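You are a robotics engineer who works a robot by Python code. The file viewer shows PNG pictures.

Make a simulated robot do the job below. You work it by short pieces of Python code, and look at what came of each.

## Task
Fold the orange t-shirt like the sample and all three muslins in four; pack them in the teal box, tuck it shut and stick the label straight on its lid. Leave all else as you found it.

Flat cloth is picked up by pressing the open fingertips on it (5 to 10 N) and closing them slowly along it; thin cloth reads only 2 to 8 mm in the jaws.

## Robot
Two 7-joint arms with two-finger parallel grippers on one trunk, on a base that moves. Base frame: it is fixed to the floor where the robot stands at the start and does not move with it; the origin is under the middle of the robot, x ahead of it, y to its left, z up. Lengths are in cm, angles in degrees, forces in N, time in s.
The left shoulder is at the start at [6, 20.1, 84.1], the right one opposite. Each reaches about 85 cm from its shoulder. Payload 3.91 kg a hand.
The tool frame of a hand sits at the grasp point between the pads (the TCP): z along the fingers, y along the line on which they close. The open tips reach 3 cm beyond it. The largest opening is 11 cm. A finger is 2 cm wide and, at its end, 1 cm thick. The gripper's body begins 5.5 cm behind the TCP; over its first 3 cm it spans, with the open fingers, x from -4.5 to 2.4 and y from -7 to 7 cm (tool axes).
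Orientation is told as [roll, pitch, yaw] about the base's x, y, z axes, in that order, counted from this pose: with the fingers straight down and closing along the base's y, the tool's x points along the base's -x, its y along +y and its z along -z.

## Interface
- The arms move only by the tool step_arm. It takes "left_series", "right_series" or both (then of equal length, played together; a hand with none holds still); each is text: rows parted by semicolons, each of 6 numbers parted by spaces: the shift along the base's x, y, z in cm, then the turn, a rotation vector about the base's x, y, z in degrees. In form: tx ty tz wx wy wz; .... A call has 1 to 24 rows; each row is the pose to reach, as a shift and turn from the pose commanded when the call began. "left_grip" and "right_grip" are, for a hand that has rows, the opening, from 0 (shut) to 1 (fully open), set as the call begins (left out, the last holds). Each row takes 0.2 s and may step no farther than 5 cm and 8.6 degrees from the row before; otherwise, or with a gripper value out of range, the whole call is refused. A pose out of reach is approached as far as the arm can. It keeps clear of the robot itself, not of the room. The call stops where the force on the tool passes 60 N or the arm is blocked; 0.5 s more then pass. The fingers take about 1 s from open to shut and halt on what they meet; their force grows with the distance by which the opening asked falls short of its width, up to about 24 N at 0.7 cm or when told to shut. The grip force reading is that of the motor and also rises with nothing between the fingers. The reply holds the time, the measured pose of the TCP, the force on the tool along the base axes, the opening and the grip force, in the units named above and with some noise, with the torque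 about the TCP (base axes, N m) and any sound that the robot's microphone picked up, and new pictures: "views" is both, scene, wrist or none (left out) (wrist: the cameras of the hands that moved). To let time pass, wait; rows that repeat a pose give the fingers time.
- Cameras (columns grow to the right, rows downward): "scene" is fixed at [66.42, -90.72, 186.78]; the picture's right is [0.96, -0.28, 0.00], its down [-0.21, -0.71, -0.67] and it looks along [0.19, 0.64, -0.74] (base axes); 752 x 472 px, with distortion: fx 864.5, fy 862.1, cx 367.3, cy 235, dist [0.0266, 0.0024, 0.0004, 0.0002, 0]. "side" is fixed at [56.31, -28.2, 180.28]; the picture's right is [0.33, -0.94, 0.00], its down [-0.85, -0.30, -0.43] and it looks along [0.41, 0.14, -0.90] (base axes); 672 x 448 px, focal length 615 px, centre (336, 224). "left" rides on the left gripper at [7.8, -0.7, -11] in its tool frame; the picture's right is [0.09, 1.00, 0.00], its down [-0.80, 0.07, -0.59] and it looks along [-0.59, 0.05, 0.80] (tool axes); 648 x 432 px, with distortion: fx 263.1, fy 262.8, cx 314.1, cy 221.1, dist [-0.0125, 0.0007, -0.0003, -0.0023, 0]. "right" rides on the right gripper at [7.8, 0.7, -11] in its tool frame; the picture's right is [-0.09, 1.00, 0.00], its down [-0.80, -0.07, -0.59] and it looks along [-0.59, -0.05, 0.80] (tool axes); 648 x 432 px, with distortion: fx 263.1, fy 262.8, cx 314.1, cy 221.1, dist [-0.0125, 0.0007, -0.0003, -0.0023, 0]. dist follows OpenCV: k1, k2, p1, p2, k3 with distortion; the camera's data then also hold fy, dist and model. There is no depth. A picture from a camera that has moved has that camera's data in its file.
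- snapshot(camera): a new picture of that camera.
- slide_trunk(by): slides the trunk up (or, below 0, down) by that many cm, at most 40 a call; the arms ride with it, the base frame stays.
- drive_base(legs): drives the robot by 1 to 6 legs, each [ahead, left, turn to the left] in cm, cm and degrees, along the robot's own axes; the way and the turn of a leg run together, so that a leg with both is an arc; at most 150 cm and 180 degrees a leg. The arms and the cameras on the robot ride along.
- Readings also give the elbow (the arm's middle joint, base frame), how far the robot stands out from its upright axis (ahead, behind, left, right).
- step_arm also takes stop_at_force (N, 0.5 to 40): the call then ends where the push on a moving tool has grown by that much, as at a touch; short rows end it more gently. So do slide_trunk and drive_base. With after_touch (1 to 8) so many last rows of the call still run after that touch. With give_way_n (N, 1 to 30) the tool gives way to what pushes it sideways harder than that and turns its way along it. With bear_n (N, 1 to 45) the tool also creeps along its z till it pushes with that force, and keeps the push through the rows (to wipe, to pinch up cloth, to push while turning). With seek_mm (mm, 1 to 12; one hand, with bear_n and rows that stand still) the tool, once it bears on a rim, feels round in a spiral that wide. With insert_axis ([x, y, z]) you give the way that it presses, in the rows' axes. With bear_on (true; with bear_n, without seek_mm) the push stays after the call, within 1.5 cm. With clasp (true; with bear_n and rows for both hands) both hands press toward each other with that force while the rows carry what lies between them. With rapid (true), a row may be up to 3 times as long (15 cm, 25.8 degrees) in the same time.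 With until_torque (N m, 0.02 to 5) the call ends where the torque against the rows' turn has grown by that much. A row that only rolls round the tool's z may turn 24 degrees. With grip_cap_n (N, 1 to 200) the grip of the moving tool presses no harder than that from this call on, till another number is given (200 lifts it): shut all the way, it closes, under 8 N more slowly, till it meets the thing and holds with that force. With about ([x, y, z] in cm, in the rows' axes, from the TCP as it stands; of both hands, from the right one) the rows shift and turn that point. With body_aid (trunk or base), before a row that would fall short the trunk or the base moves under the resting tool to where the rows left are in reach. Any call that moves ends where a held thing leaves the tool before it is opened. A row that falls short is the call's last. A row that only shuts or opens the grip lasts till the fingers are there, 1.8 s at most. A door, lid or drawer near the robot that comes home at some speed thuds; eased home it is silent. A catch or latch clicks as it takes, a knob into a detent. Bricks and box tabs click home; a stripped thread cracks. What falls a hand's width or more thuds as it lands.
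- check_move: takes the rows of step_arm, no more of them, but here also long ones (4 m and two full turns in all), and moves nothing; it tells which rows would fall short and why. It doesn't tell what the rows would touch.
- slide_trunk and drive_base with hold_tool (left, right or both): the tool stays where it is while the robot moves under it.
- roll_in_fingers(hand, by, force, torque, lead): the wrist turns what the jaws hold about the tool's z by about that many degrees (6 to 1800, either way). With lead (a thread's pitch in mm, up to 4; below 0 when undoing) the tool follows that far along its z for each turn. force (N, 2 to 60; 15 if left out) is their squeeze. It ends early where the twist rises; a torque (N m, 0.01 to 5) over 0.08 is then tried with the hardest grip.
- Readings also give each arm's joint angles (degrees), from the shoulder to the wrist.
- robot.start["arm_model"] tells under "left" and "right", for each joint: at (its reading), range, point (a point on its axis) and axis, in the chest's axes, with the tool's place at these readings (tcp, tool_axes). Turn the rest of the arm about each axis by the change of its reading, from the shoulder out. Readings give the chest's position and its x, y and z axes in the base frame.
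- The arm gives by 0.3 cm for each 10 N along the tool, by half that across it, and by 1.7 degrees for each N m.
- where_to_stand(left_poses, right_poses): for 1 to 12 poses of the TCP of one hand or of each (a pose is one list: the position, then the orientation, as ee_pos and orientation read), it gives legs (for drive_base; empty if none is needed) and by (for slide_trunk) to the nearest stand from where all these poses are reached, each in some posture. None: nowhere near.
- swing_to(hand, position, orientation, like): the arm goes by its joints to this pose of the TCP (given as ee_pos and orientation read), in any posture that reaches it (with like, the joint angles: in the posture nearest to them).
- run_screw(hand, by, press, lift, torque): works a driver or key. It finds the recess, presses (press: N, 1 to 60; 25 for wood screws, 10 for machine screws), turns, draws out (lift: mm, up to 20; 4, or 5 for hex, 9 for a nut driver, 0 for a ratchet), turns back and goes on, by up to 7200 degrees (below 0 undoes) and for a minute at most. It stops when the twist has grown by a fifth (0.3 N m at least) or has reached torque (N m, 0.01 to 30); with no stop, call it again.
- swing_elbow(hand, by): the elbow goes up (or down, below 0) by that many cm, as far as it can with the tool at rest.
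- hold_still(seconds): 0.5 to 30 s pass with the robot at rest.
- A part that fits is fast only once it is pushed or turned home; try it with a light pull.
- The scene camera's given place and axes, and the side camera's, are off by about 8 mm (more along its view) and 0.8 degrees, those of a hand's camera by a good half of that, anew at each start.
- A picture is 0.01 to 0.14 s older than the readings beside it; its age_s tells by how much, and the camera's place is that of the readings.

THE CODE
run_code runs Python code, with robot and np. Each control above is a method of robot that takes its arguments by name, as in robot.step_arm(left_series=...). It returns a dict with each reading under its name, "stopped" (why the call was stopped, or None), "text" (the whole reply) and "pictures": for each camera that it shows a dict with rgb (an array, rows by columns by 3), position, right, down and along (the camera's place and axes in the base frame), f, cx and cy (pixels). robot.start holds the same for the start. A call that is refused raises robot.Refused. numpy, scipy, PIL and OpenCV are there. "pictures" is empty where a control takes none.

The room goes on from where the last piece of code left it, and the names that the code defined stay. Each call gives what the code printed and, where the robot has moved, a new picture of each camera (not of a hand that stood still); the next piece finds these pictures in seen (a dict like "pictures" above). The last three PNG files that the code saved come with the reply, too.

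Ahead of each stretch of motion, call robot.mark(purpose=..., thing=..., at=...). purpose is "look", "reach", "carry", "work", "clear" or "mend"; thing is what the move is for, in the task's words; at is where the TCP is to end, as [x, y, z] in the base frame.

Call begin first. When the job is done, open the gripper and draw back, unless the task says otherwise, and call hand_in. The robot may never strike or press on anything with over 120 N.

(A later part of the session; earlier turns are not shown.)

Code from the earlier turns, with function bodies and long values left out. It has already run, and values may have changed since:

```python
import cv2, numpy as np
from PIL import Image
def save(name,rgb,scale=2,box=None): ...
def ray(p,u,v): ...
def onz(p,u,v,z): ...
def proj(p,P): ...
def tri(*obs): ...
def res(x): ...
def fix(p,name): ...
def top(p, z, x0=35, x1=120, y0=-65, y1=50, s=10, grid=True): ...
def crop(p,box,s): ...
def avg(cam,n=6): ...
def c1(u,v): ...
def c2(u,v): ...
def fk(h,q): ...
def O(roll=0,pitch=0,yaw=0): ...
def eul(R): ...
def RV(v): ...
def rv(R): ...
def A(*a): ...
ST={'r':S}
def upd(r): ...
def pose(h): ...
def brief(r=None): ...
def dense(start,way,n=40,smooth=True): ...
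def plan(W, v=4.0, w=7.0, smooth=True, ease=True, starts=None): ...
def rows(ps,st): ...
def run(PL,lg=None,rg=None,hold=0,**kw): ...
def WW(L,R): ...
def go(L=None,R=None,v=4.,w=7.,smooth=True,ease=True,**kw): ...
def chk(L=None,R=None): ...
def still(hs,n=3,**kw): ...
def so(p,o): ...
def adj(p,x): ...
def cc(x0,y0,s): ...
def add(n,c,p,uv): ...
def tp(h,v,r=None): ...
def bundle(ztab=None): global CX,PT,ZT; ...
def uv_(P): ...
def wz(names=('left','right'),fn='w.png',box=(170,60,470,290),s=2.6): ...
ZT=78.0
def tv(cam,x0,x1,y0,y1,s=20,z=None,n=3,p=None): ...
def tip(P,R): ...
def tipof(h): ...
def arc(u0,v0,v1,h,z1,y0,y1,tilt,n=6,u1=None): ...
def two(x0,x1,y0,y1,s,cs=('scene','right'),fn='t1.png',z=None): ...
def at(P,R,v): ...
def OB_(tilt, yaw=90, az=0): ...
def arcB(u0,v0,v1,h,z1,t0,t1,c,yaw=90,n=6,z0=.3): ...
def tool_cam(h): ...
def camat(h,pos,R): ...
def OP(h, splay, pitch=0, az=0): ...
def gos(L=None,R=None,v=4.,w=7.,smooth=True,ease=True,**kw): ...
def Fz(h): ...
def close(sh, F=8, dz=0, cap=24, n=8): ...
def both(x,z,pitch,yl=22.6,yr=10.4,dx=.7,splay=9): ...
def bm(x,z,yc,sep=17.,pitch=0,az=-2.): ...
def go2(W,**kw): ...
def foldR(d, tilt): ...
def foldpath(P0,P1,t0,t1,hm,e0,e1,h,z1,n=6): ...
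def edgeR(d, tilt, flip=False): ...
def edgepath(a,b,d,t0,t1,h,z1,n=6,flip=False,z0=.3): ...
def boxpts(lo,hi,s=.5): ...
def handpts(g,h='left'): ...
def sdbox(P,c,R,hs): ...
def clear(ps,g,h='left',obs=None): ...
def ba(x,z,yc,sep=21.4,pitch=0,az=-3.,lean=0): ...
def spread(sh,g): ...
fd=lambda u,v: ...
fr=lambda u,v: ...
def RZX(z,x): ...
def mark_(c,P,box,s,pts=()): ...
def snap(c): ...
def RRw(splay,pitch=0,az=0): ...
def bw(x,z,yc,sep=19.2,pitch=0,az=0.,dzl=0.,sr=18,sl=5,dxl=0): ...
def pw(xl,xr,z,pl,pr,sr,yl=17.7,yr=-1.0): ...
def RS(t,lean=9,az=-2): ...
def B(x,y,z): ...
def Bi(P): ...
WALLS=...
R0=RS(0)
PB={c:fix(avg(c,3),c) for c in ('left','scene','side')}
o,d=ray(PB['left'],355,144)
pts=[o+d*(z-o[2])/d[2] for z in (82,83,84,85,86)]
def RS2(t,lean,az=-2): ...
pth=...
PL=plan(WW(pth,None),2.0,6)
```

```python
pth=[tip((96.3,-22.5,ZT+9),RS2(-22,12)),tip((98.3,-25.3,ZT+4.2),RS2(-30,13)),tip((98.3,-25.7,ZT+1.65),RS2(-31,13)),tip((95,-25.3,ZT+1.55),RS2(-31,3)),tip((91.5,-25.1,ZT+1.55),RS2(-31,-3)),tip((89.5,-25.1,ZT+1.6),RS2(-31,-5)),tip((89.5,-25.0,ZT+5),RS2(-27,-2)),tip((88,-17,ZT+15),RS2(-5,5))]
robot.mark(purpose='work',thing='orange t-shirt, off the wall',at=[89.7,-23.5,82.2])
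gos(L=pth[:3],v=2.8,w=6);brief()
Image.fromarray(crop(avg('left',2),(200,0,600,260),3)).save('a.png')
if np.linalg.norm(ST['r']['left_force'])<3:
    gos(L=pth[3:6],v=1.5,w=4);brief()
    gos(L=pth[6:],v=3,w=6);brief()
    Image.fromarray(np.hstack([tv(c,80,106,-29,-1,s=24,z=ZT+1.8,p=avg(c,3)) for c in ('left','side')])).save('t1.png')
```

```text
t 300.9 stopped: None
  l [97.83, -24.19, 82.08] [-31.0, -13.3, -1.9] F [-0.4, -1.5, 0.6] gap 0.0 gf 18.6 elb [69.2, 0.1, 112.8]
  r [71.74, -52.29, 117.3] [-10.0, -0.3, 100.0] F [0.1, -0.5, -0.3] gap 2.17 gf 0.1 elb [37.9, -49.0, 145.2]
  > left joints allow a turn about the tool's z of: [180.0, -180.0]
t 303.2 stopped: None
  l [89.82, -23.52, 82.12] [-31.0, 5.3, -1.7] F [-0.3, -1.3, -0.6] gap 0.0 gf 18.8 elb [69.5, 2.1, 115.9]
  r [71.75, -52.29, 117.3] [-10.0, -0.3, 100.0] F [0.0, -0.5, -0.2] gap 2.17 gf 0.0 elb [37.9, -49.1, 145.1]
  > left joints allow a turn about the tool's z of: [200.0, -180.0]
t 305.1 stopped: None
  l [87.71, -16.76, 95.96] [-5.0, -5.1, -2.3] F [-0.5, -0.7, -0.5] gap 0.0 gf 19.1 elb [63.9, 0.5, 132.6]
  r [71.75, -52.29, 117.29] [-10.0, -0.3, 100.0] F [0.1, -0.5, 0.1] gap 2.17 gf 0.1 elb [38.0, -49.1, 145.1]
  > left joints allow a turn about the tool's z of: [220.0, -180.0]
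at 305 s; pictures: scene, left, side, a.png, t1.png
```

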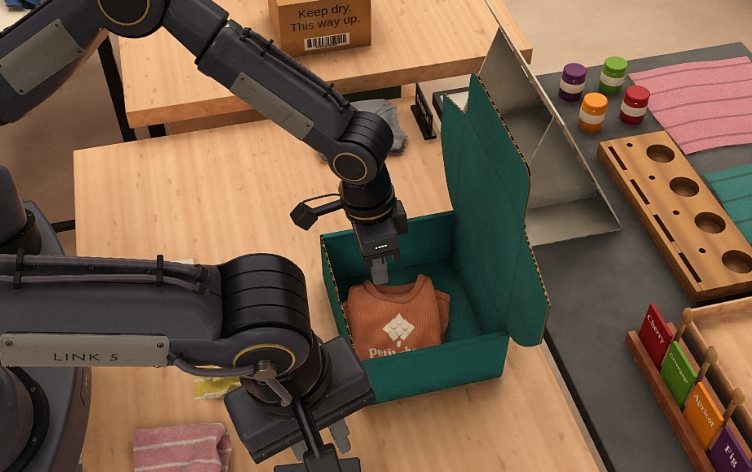

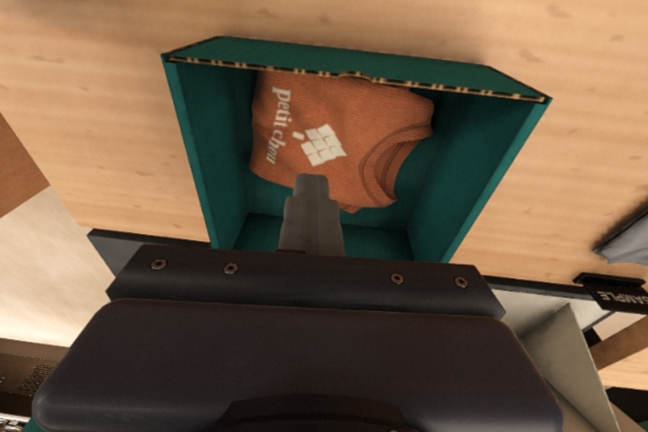

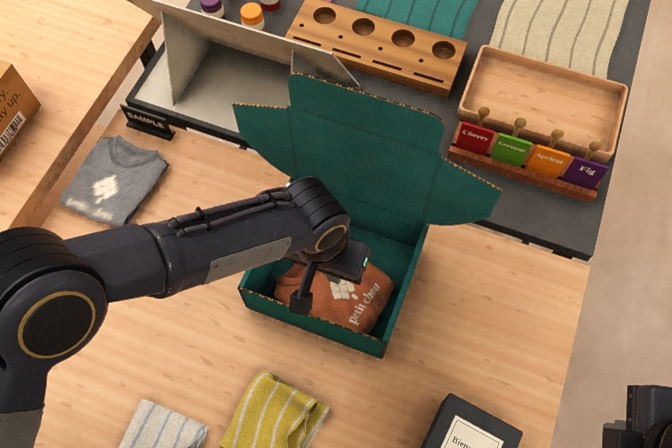

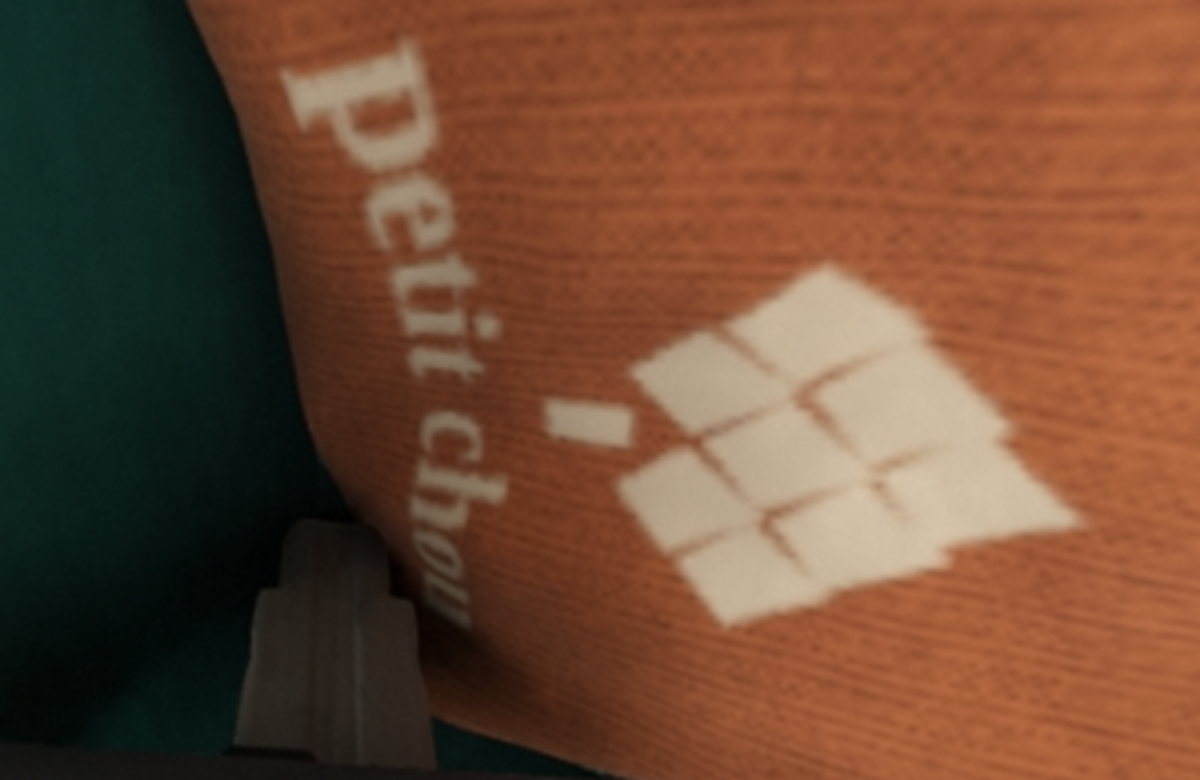

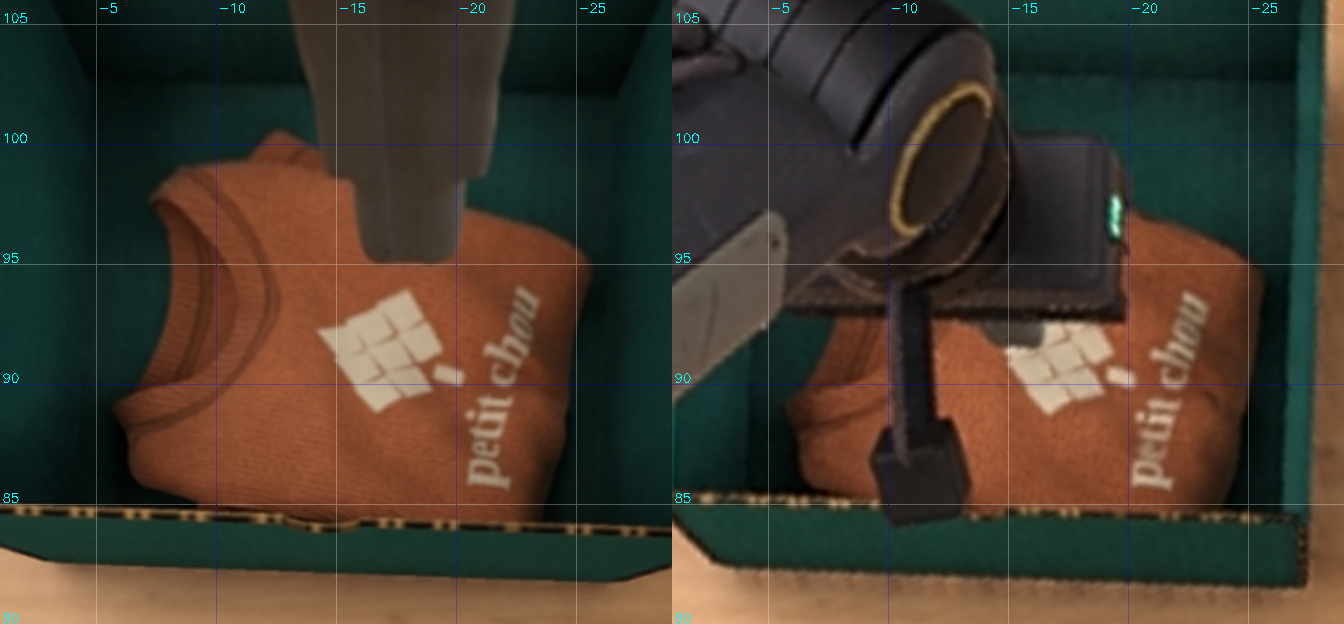

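```python
Rq=RS2(-18,2)
pth=[tip((91.3,-21.3,ZT+5),Rq),tip((91.3,-21.3,ZT+1.7),Rq),tip((95.4,-20.2,ZT+1.7),RS2(-18,6)),tip((95.2,-20,ZT+5),RS2(-18,6)),tip((89,-13,ZT+16),RS2(-5,5))]
for p_ in pth: print(clear([p_],0,'left',WALLS))
robot.mark(purpose='mend',thing='orange t-shirt, centre it',at=[95.1,-19.3,82.5])
gos(L=pth[:2],v=2.8,w=6,hold=1);brief()
im1=crop(avg('left',2),(150,0,600,260),2)
gos(L=pth[2:3],v=1.2,hold=1);brief()
Image.fromarray(np.hstack([im1,crop(avg('left',2),(150,0,600,260),2)])).save('a.png')
Image.fromarray(np.hstack([tv(c,80,106,-29,-1,s=21,z=ZT+1.8,p=avg(c,3)) for c in ('left','side','scene')])).save('t1.png')
```

```text
{}
{('body', 'rw'): 1.8, ('cam', 'front'): 1.9}
{('body', 'rw'): 2.8, ('cam', 'front'): 2.1}
{}
{}
t 307.2 stopped: None
  l [91.25, -20.35, 82.45] [-18.0, -1.8, -2.0] F [-0.2, -1.1, 0.6] gap 0.0 gf 18.3 elb [69.0, 0.5, 119.3]
  r [71.74, -52.29, 117.29] [-10.0, -0.3, 100.0] F [0.2, -0.1, 0.1] gap 2.17 gf 0.0 elb [37.9, -49.1, 145.1]
  > left joints allow a turn about the tool's z of: [210.0, -170.0]
t 308.9 stopped: None
  l [95.09, -19.26, 82.44] [-17.9, -6.1, -2.1] F [-1.0, -1.1, 0.4] gap 0.0 gf 19.1 elb [69.2, 0.4, 117.2]
  r [71.74, -52.29, 117.3] [-10.0, -0.3, 100.0] F [0.2, 0.1, 0.1] gap 2.17 gf 0.1 elb [37.9, -49.1, 145.2]
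  > left joints allow a turn about the tool's z of: [200.0, -170.0]
at 313 s; pictures: scene, left, side, a.png, t1.png
```

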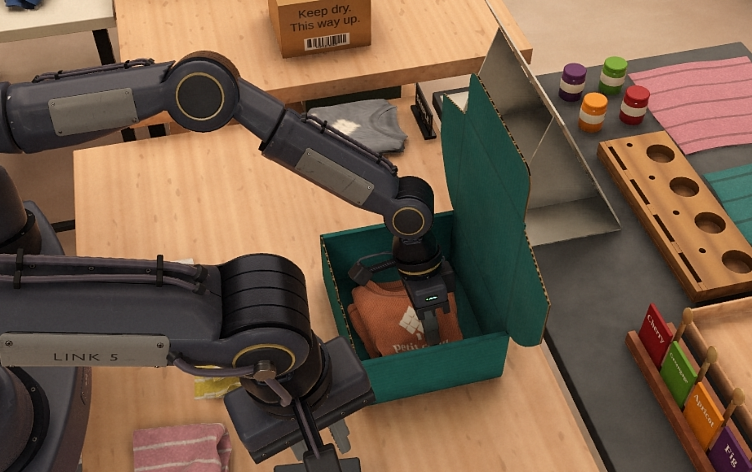

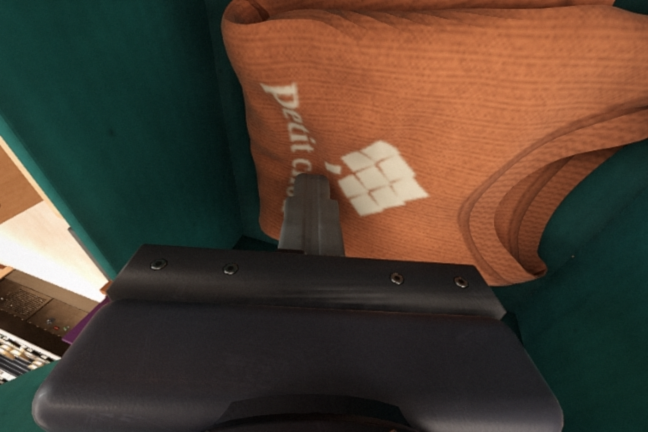

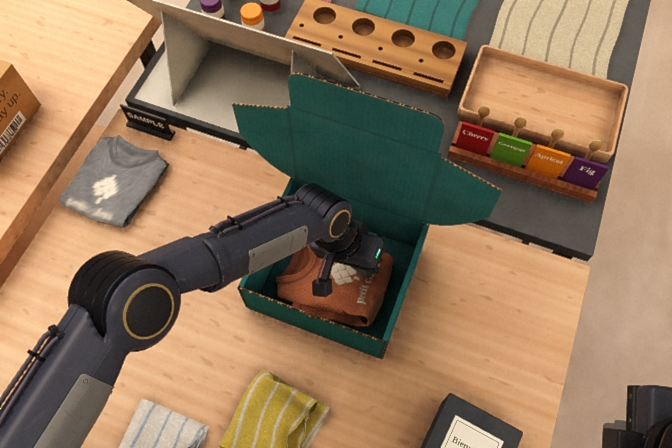

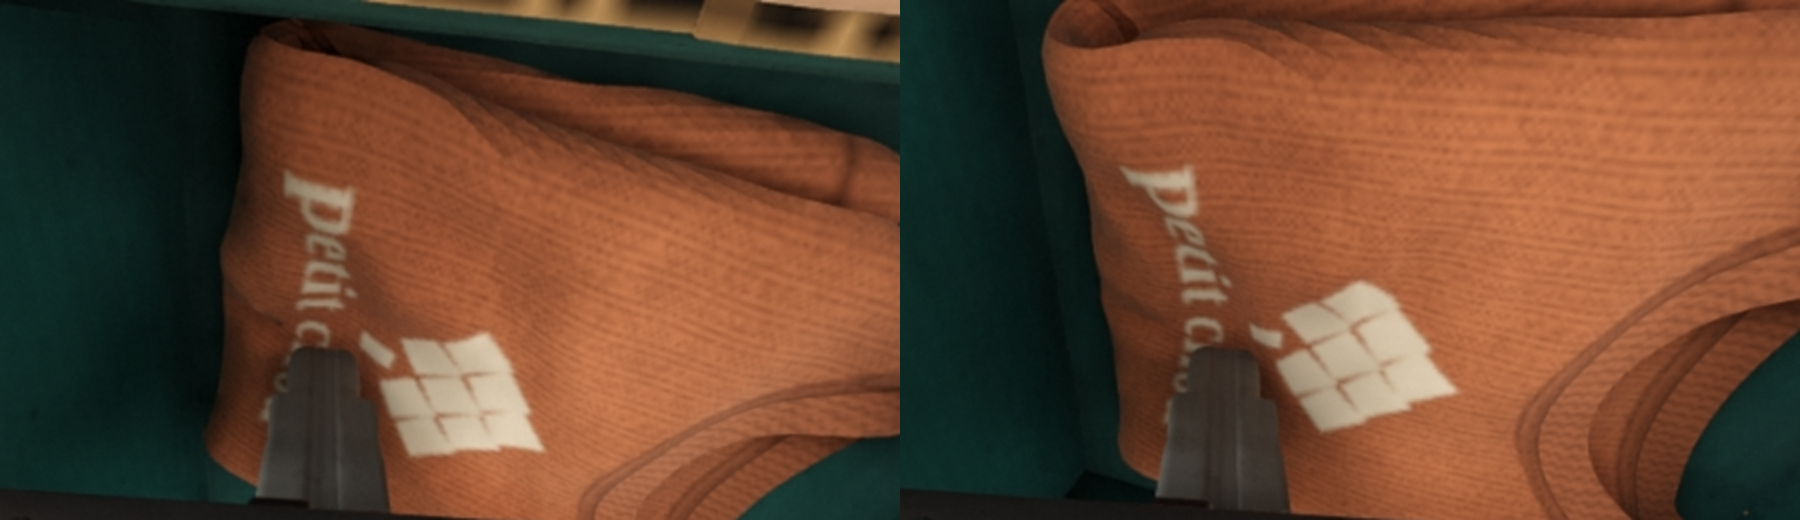

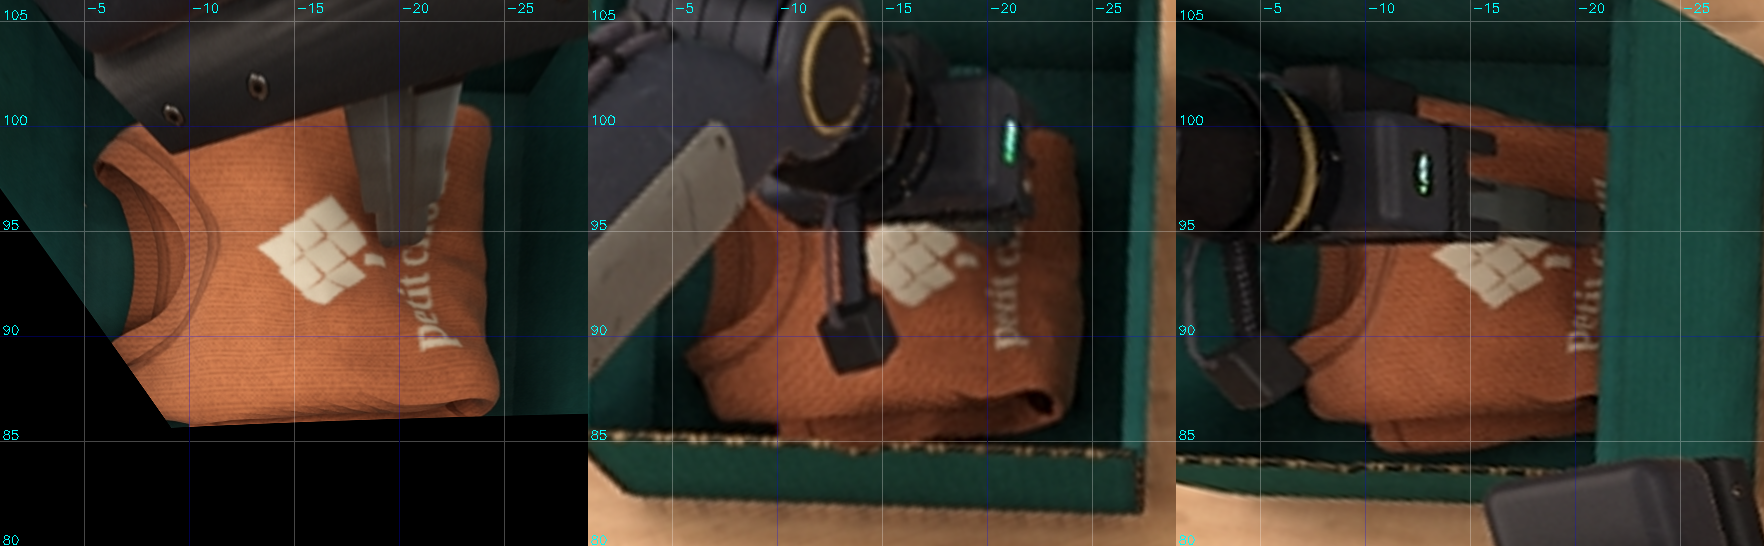

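```python
d3=A(0,-1)
for nm,xy in (('pink',(56.8,-24.8)),('yellow',(66.6,-9.5))):
    for fl in (False,True):
        print(nm,fl,end=' ');R_=edgeR(d3,3,fl)
        chk(R=[tip((xy[0]+4,xy[1]-8,ZT+20),R_@RV((0,0,0))),tip((*xy,ZT+6),R_),tip((*xy,ZT+.1),R_)])
for fl in (False,):
    print('white',end=' ');R_=edgeR(d3,3,fl);chk(L=[tip((90,-14,ZT+16),R_),tip((57,5.7,ZT+8),R_),tip((57,5.7,ZT+.1),R_)])
```

```text
pink False right hand would fall short: row 2, 3 (row 2: the arm would meet the robot's body; short by 0.5 cm and 0.0 degrees; the last pose is in reach with the trunk moved by -10.0 cm; with body_aid the robot looks for a place from which the rows are in reach)
pink True every row is in reach
yellow False every row is in reach
yellow True every row is in reach
white left hand would fall short: row 3 (row 3: the arm would meet the robot's body; short by 6.3 cm and 0.0 degrees; the last pose is in reach with the trunk moved by -10.0 cm; with body_aid the robot looks for a place from which the rows are in reach)
at 313 s; pictures: scene, side
```

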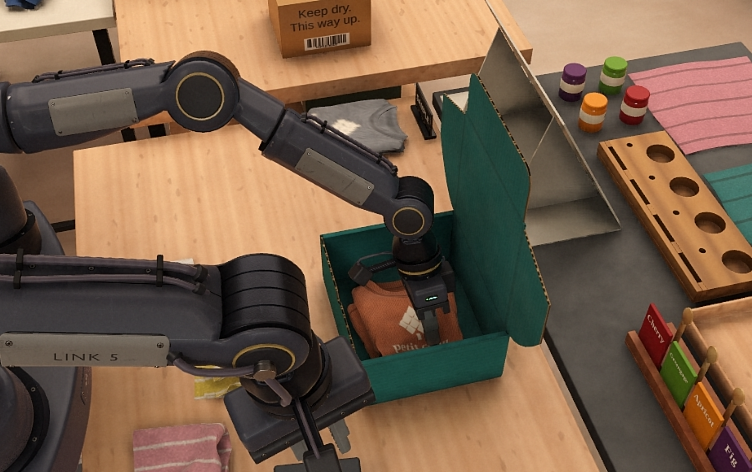

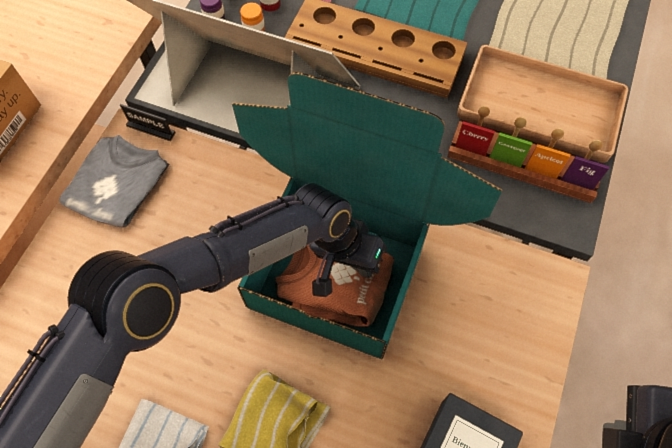

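```python
Rf=edgeR(d3,3,True)
for mid in (-90,90):
    print('white via',mid,end=' ');chk(L=[tip((90,-14,ZT+16),O()),tip((72,0,ZT+16),O(yaw=mid)),tip((57,5.7,ZT+9),Rf),tip((57,5.7,ZT+.1),Rf),tip((57,3,ZT+14),Rf),tip((75,0,ZT+20),O(yaw=mid)),tip((93,-6,ZT+18),RS(10,5)),tip((93,-18,ZT+7),RS(10,5))])
print('pink',end=' ');chk(R=[tip((56.8,-24.8,ZT+9),Rf),tip((56.8,-24.8,ZT+.1),Rf),tip((57,-27,ZT+14),Rf),tip((75,-18,ZT+21),O(yaw=90)),tip((93,-5,ZT+20),RS(15,6)),tip((93,-8,ZT+12),RS(20,6)),tip((93,-18,ZT+4),RS(10,5))])
```

```text
white via -90 every row is in reach
white via 90 every row is in reach
pink right hand would fall short: row 5, 6, 7 (row 5: the arm would meet the other arm; short by 15.8 cm and 69.0 degrees; the last pose is in reach with the trunk moved by -25.0 cm; with body_aid the robot looks for a place from which the rows are in reach)
at 313 s; pictures: scene, side
```

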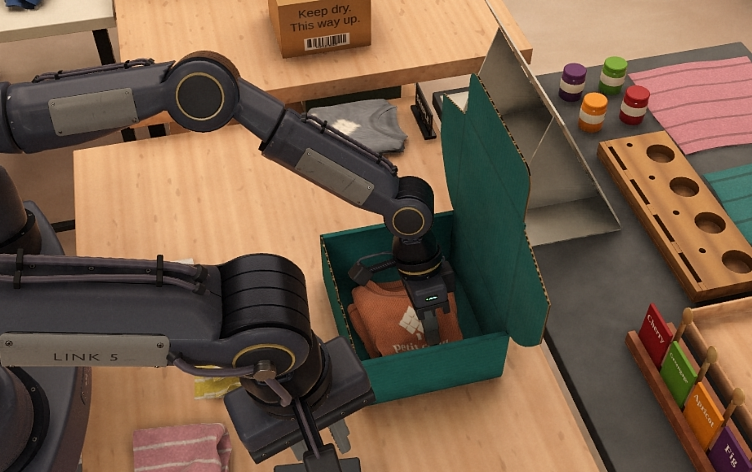

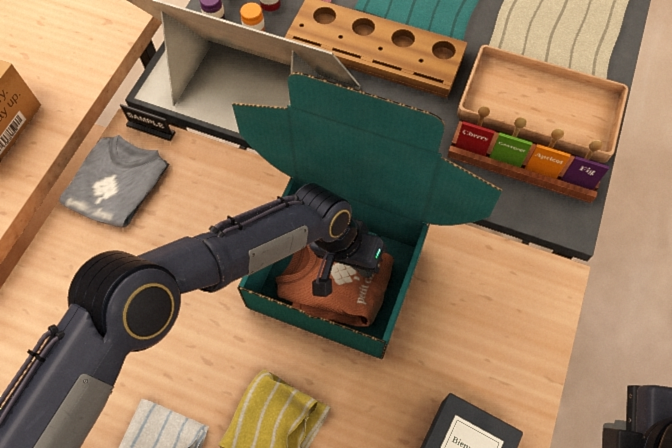

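```python
robot.mark(purpose='reach',thing='pink muslin',at=[56.8,-25,81])
pR,RR=pose('right');tR=tipof('right')
gos(L=[tip((95.2,-20,ZT+5),RS2(-18,6))],v=3)
L=[tip((90,-14,ZT+16.5),RS2(-6,5)),tip((75,2,ZT+17),O(yaw=-85)),tip((60,10,ZT+14),Rf)]
R=[tip(tR+A(-1.5,4,-3),RV((0,0,15))@RR),tip((63,-36,ZT+22),O(yaw=150)),tip((57.5,-26,ZT+12),Rf)]
gos(L=L,R=R,v=4.5,w=8,lg=4.6,rg=4.6);brief()
Image.fromarray(np.hstack([tv('right',46,78,-41,-3,s=22,z=ZT+1,p=avg('right',3)),tv('scene',46,78,-41,-3,s=22,z=ZT+1,p=avg('scene',3))])).save('t1.png')
```

```text
t 320.6 stopped: None
  l [59.99, 10.09, 94.89] [2.6, -0.1, -179.8] F [-0.3, -0.7, -0.5] gap 4.61 gf 0.0 elb [46.5, 23.5, 140.7]
  r [57.44, -25.88, 92.91] [3.1, 0.2, -179.8] F [0.1, -0.4, 0.1] gap 4.56 gf 0.0 elb [59.8, -46.7, 135.6]
  > left joints allow a turn about the tool's z of: [40.0, -360.0]
  > right joints allow a turn about the tool's z of: [360.0, -90.0]
at 321 s; pictures: scene, right, left, side, t1.png
```

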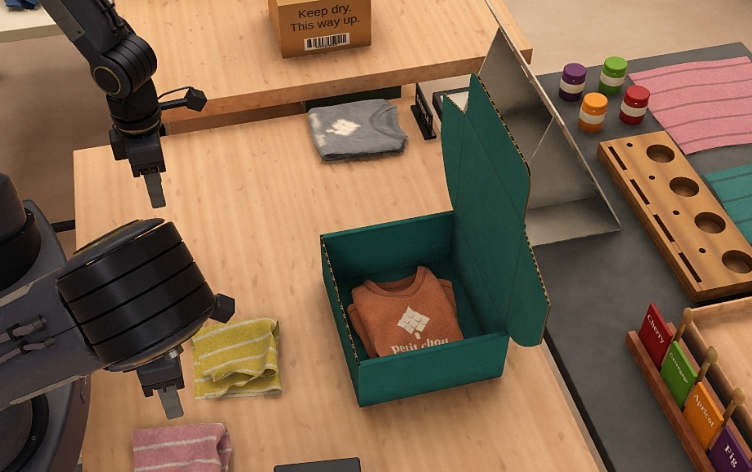

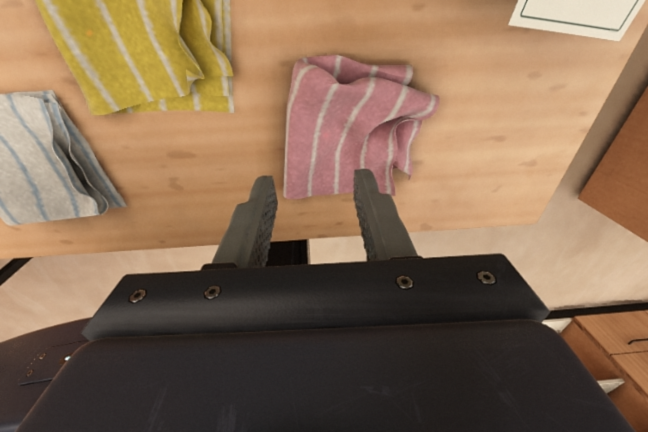

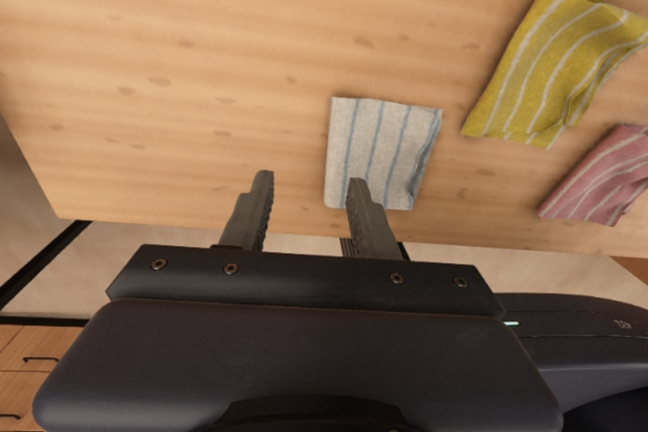

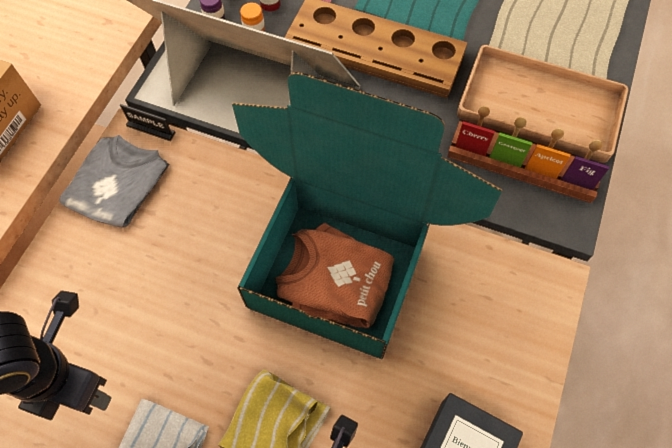

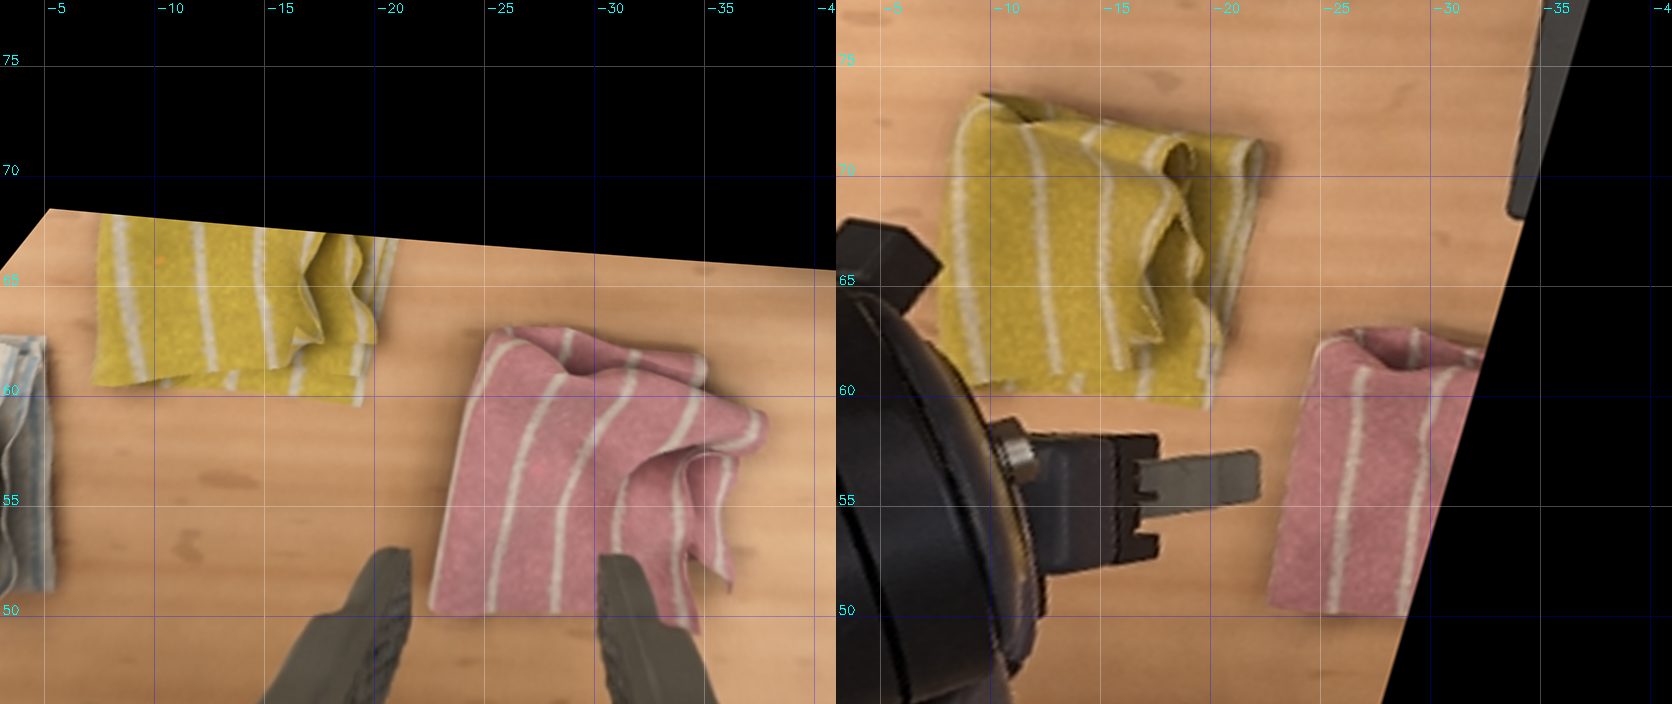

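```python
dp=A(-.2,-.98);dp/=np.linalg.norm(dp);g=4.2
ap=A(56.5,-23.55)+dp*(g/2-.6);Rpk=edgeR(dp,4,True)
gos(R=[tip((*ap,ZT+3),Rpk),tip((*ap,ZT+.8),Rpk)],rg=g,v=3.5)
go(R=[tip((*ap,ZT+.2),Rpk)],hold=1);brief()
im1=crop(avg('right',2),(150,0,550,260),2.2)
if Fz('right')<2: go(R=[tip((*ap,ZT+.05),Rpk)],hold=1);print(Fz('right'))
close({'right':dp*1.75},F=6);brief()
Image.fromarray(np.hstack([im1,crop(avg('right',2),(150,0,550,260),2.2)])).save('a.png')
```

```text
t 322.6 stopped: None
  l [59.99, 10.1, 94.89] [2.6, -0.1, -179.6] F [-0.2, -0.4, -0.3] gap 4.61 gf 0.1 elb [46.5, 23.5, 140.7]
  r [56.31, -24.73, 81.23] [4.2, 0.1, 168.5] F [0.8, 0.0, 1.4] gap 4.17 gf 0.0 elb [67.7, -41.8, 124.2]
  > right joints allow a turn about the tool's z of: [110.0, -150.0]
7.3
t 324.8 stopped: None
  l [59.99, 10.12, 94.87] [2.6, -0.1, -179.6] F [-0.3, -0.4, -0.3] gap 4.61 gf 0.1 elb [46.5, 23.5, 140.7]
  r [55.87, -26.48, 81.2] [3.7, 0.1, 168.6] F [0.3, 1.7, 7.3] gap 1.2 gf 24.5 elb [67.2, -43.4, 124.4]
  > right joints allow a turn about the tool's z of: [110.0, -140.0]
at 325 s; pictures: scene, right, side, a.png
```

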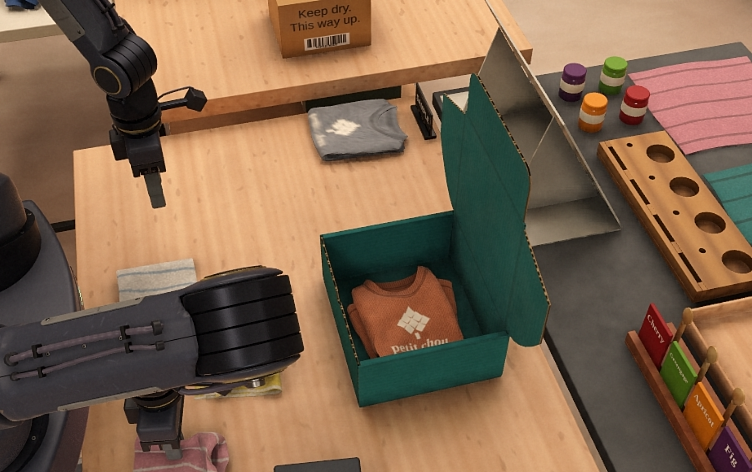

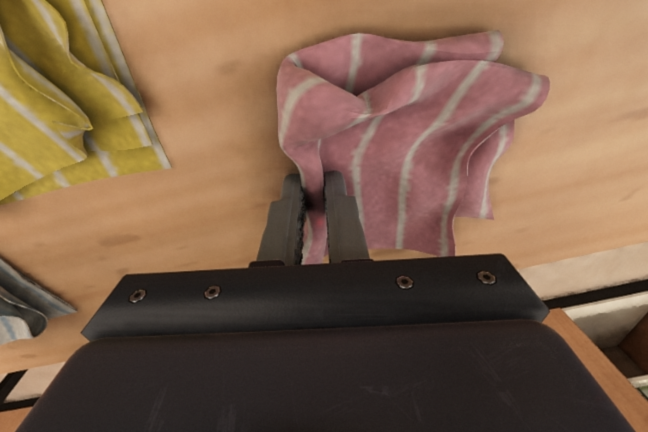

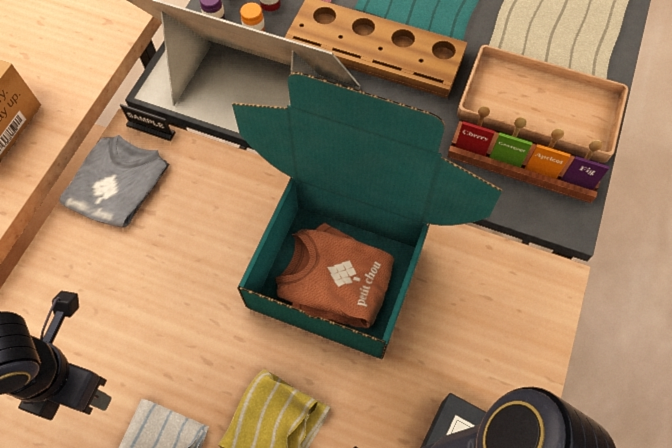

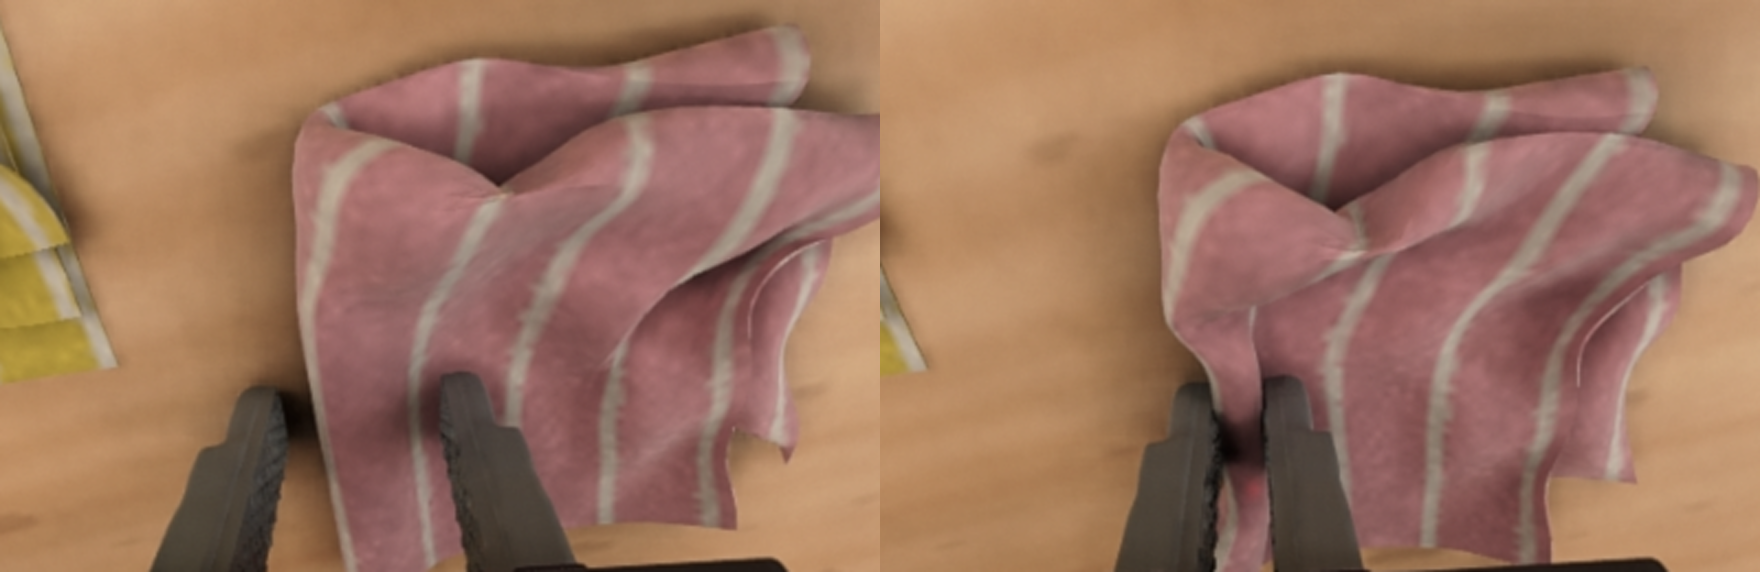

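```python
robot.mark(purpose='carry',thing='pink muslin',at=[92.7,-19,85])
t0=tipof('right')
pth=[tip(t0+A(-.1,-1,4),Rpk),tip(t0+A(.3,-3,10),Rpk),tip((62,-26,ZT+18),O(yaw=140)),tip((77,-14,ZT+22),O(yaw=70)),tip((90,-3,ZT+22),RS(6,4,8)),tip((93,0.5,ZT+20),RS(12,4))]
gos(R=pth,v=3.4,w=7,hold=2,grip_cap_n=200);brief()
PB={c:fix(avg(c,2),c) for c in ('right','scene','side')}
Image.fromarray(np.hstack([crop(PB['right'],(220,20,420,260),3.2),crop(PB['scene'],(310,110,450,270),4.8),crop(PB['side'],(170,150,310,310),4.8)])).save('a.png')
```

```text
t 332.7 stopped: None
  l [59.98, 10.17, 94.89] [2.6, -0.1, -179.6] F [-0.4, -0.5, -0.3] gap 4.61 gf 0.0 elb [46.4, 23.5, 140.8]
  r [92.77, -0.23, 100.6] [12.3, -4.0, -2.9] F [0.0, -0.3, -0.7] gap 0.2 gf 24.1 elb [66.1, -23.3, 124.2]
  > right joints allow a turn about the tool's z of: [140.0, -210.0]
at 334 s; pictures: scene, right, side, a.png
```

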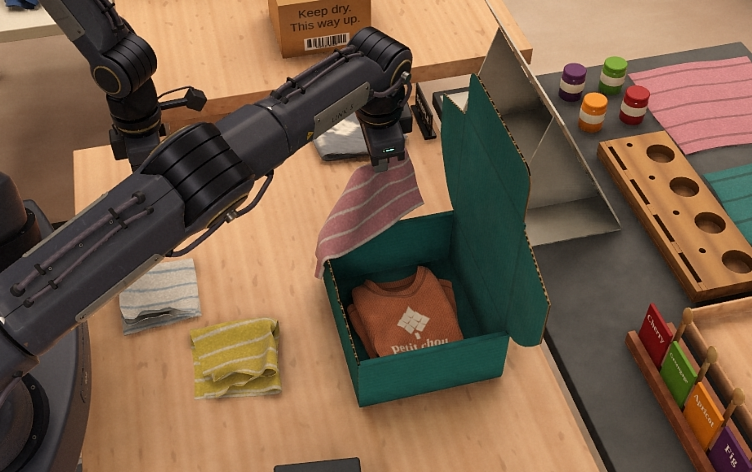

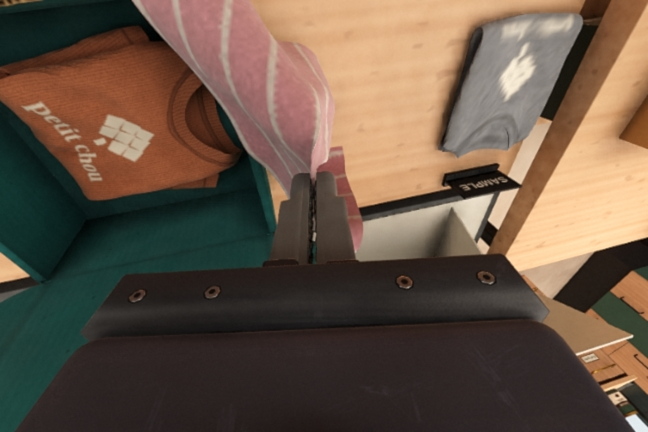

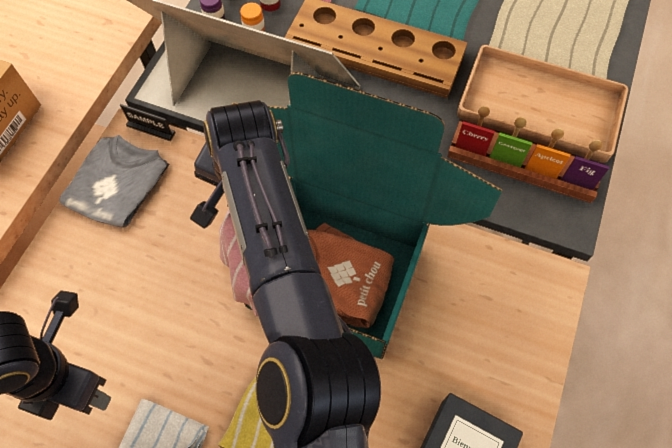

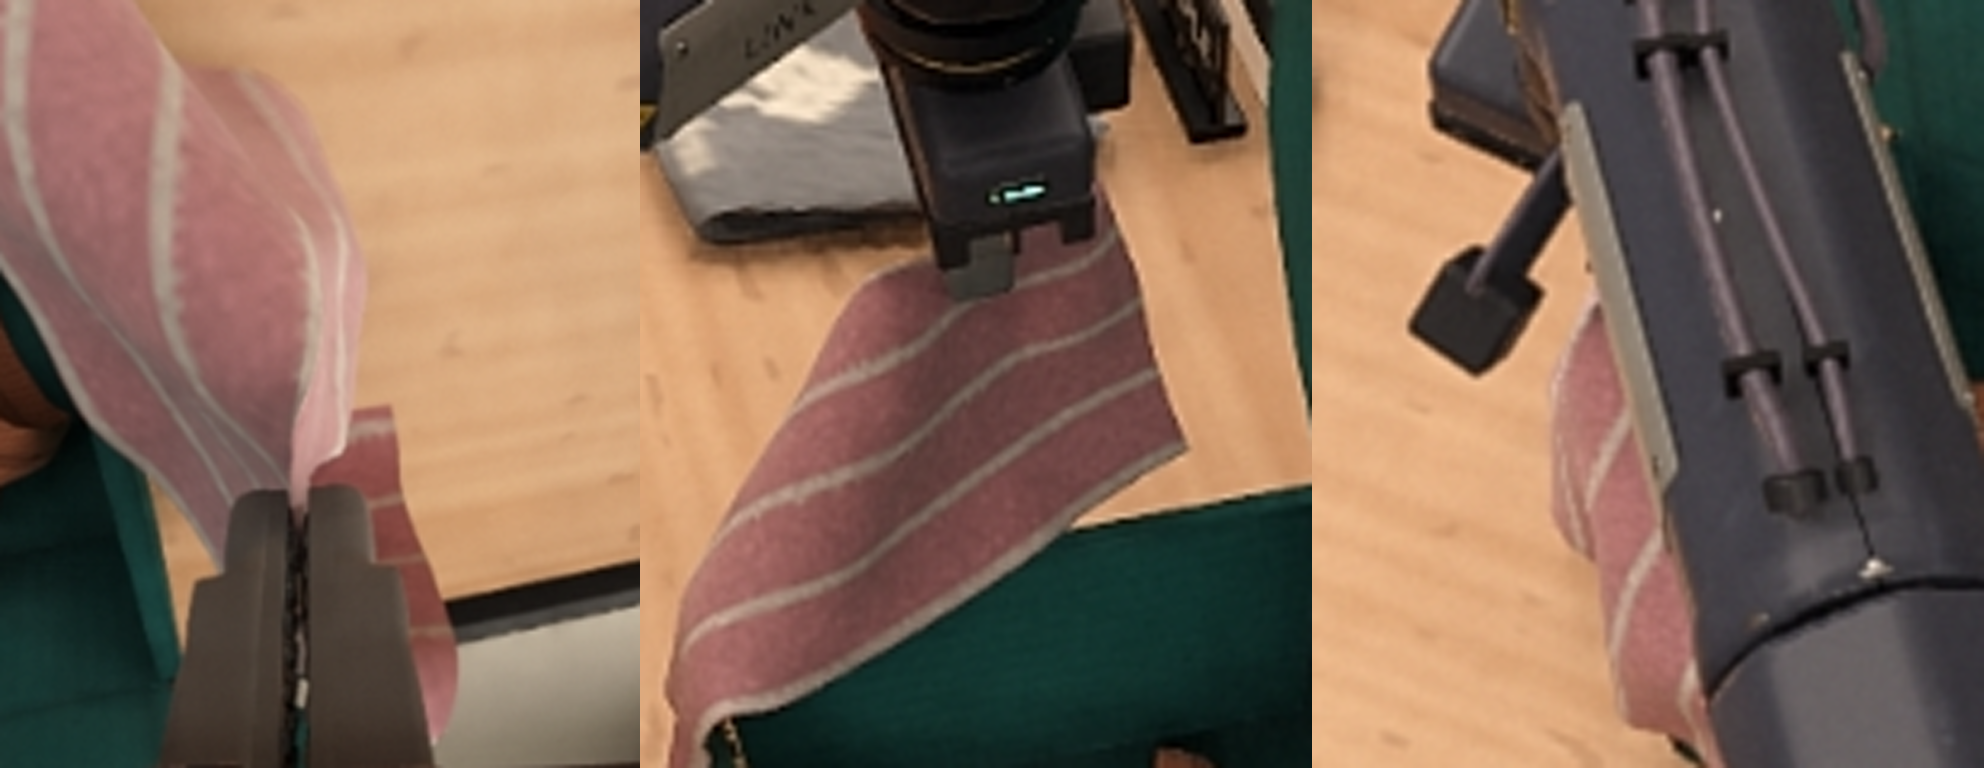

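```python
robot.mark(purpose='mend',thing='pink muslin, came unfolded',at=[75.8,0.6,110])
gos(R=[tip((89,0,ZT+26),RS(10,4)),tip((82,0,ZT+30),RS(8,3)),tip((76,1,ZT+29),RS(8,2))],v=3,w=6,hold=4);brief()
PB={c:fix(avg(c,2),c) for c in ('right','scene','side','left')}
Image.fromarray(np.hstack([crop(PB['right'],(200,0,420,260),2.8),crop(PB['scene'],(200,100,340,308),3.5)])).save('a.png')
```

```text
t 336.2 stopped: None
  l [59.98, 10.17, 94.89] [2.6, -0.1, -179.6] F [-0.4, -0.5, -0.4] gap 4.61 gf 0.1 elb [46.4, 23.5, 140.7]
  r [75.89, 0.53, 109.96] [8.0, -1.9, -2.6] F [0.2, -0.4, -0.1] gap 0.2 gf 24.0 elb [58.5, -27.7, 138.5]
  > right joints allow a turn about the tool's z of: [160.0, -250.0]
at 339 s; pictures: scene, right, side, a.png
```

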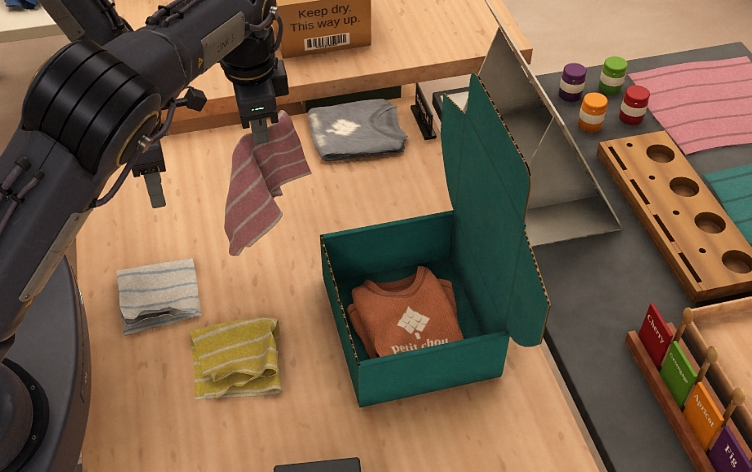

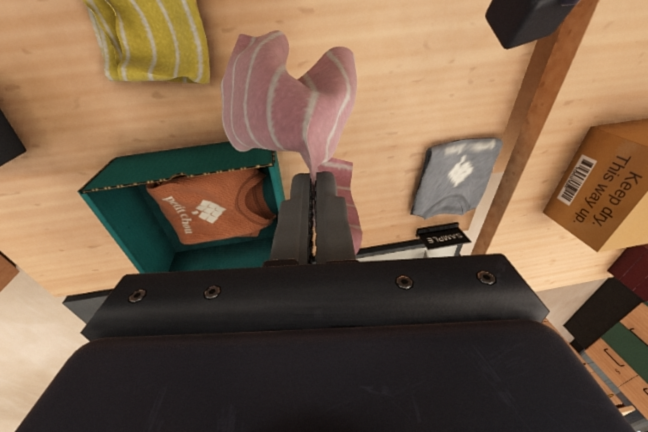

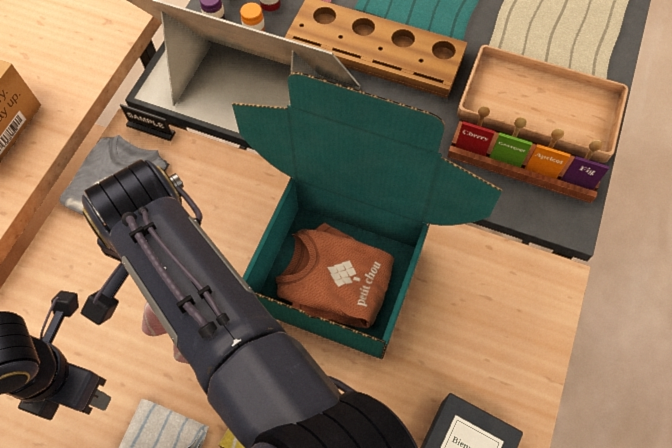

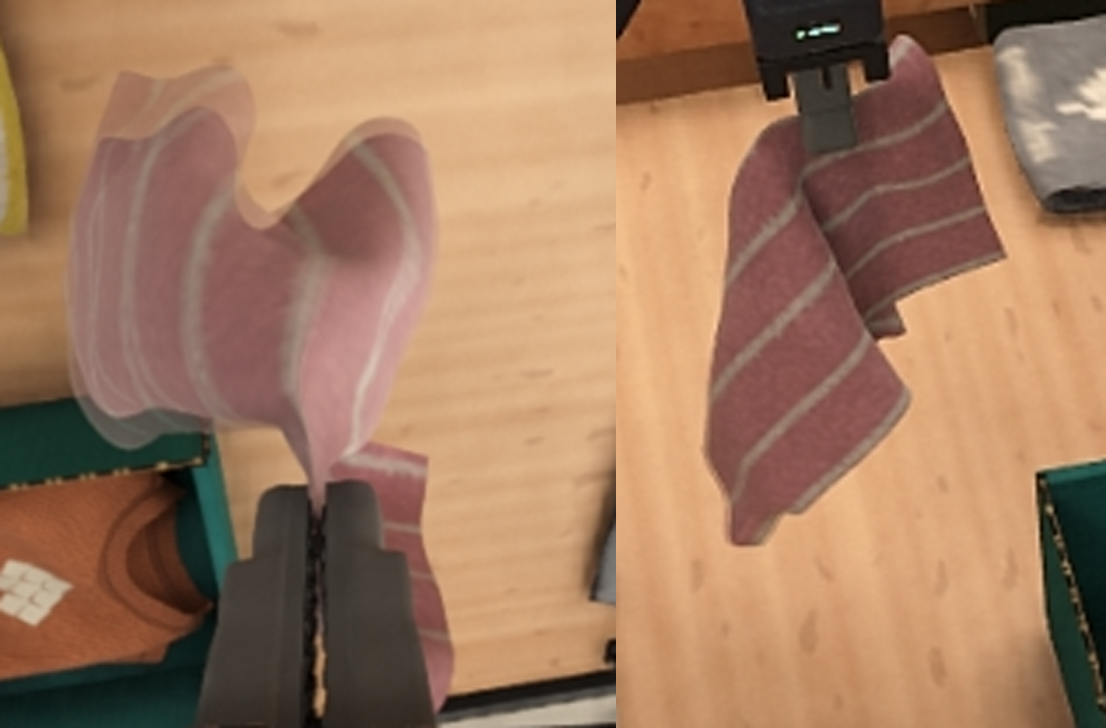

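```python
upd(robot.hold_still(seconds=1.5))
PB={c:snap(c) for c in ('right','scene','side')}
Image.fromarray(np.hstack([crop(PB['right'],(200,10,390,270),3.6),crop(PB['scene'],(210,105,330,261),6)])).save('a.png')
print(tipof('right'))
```

```text
[ 76.02   0.94 106.99]
at 341 s; pictures: scene, side, a.png
```

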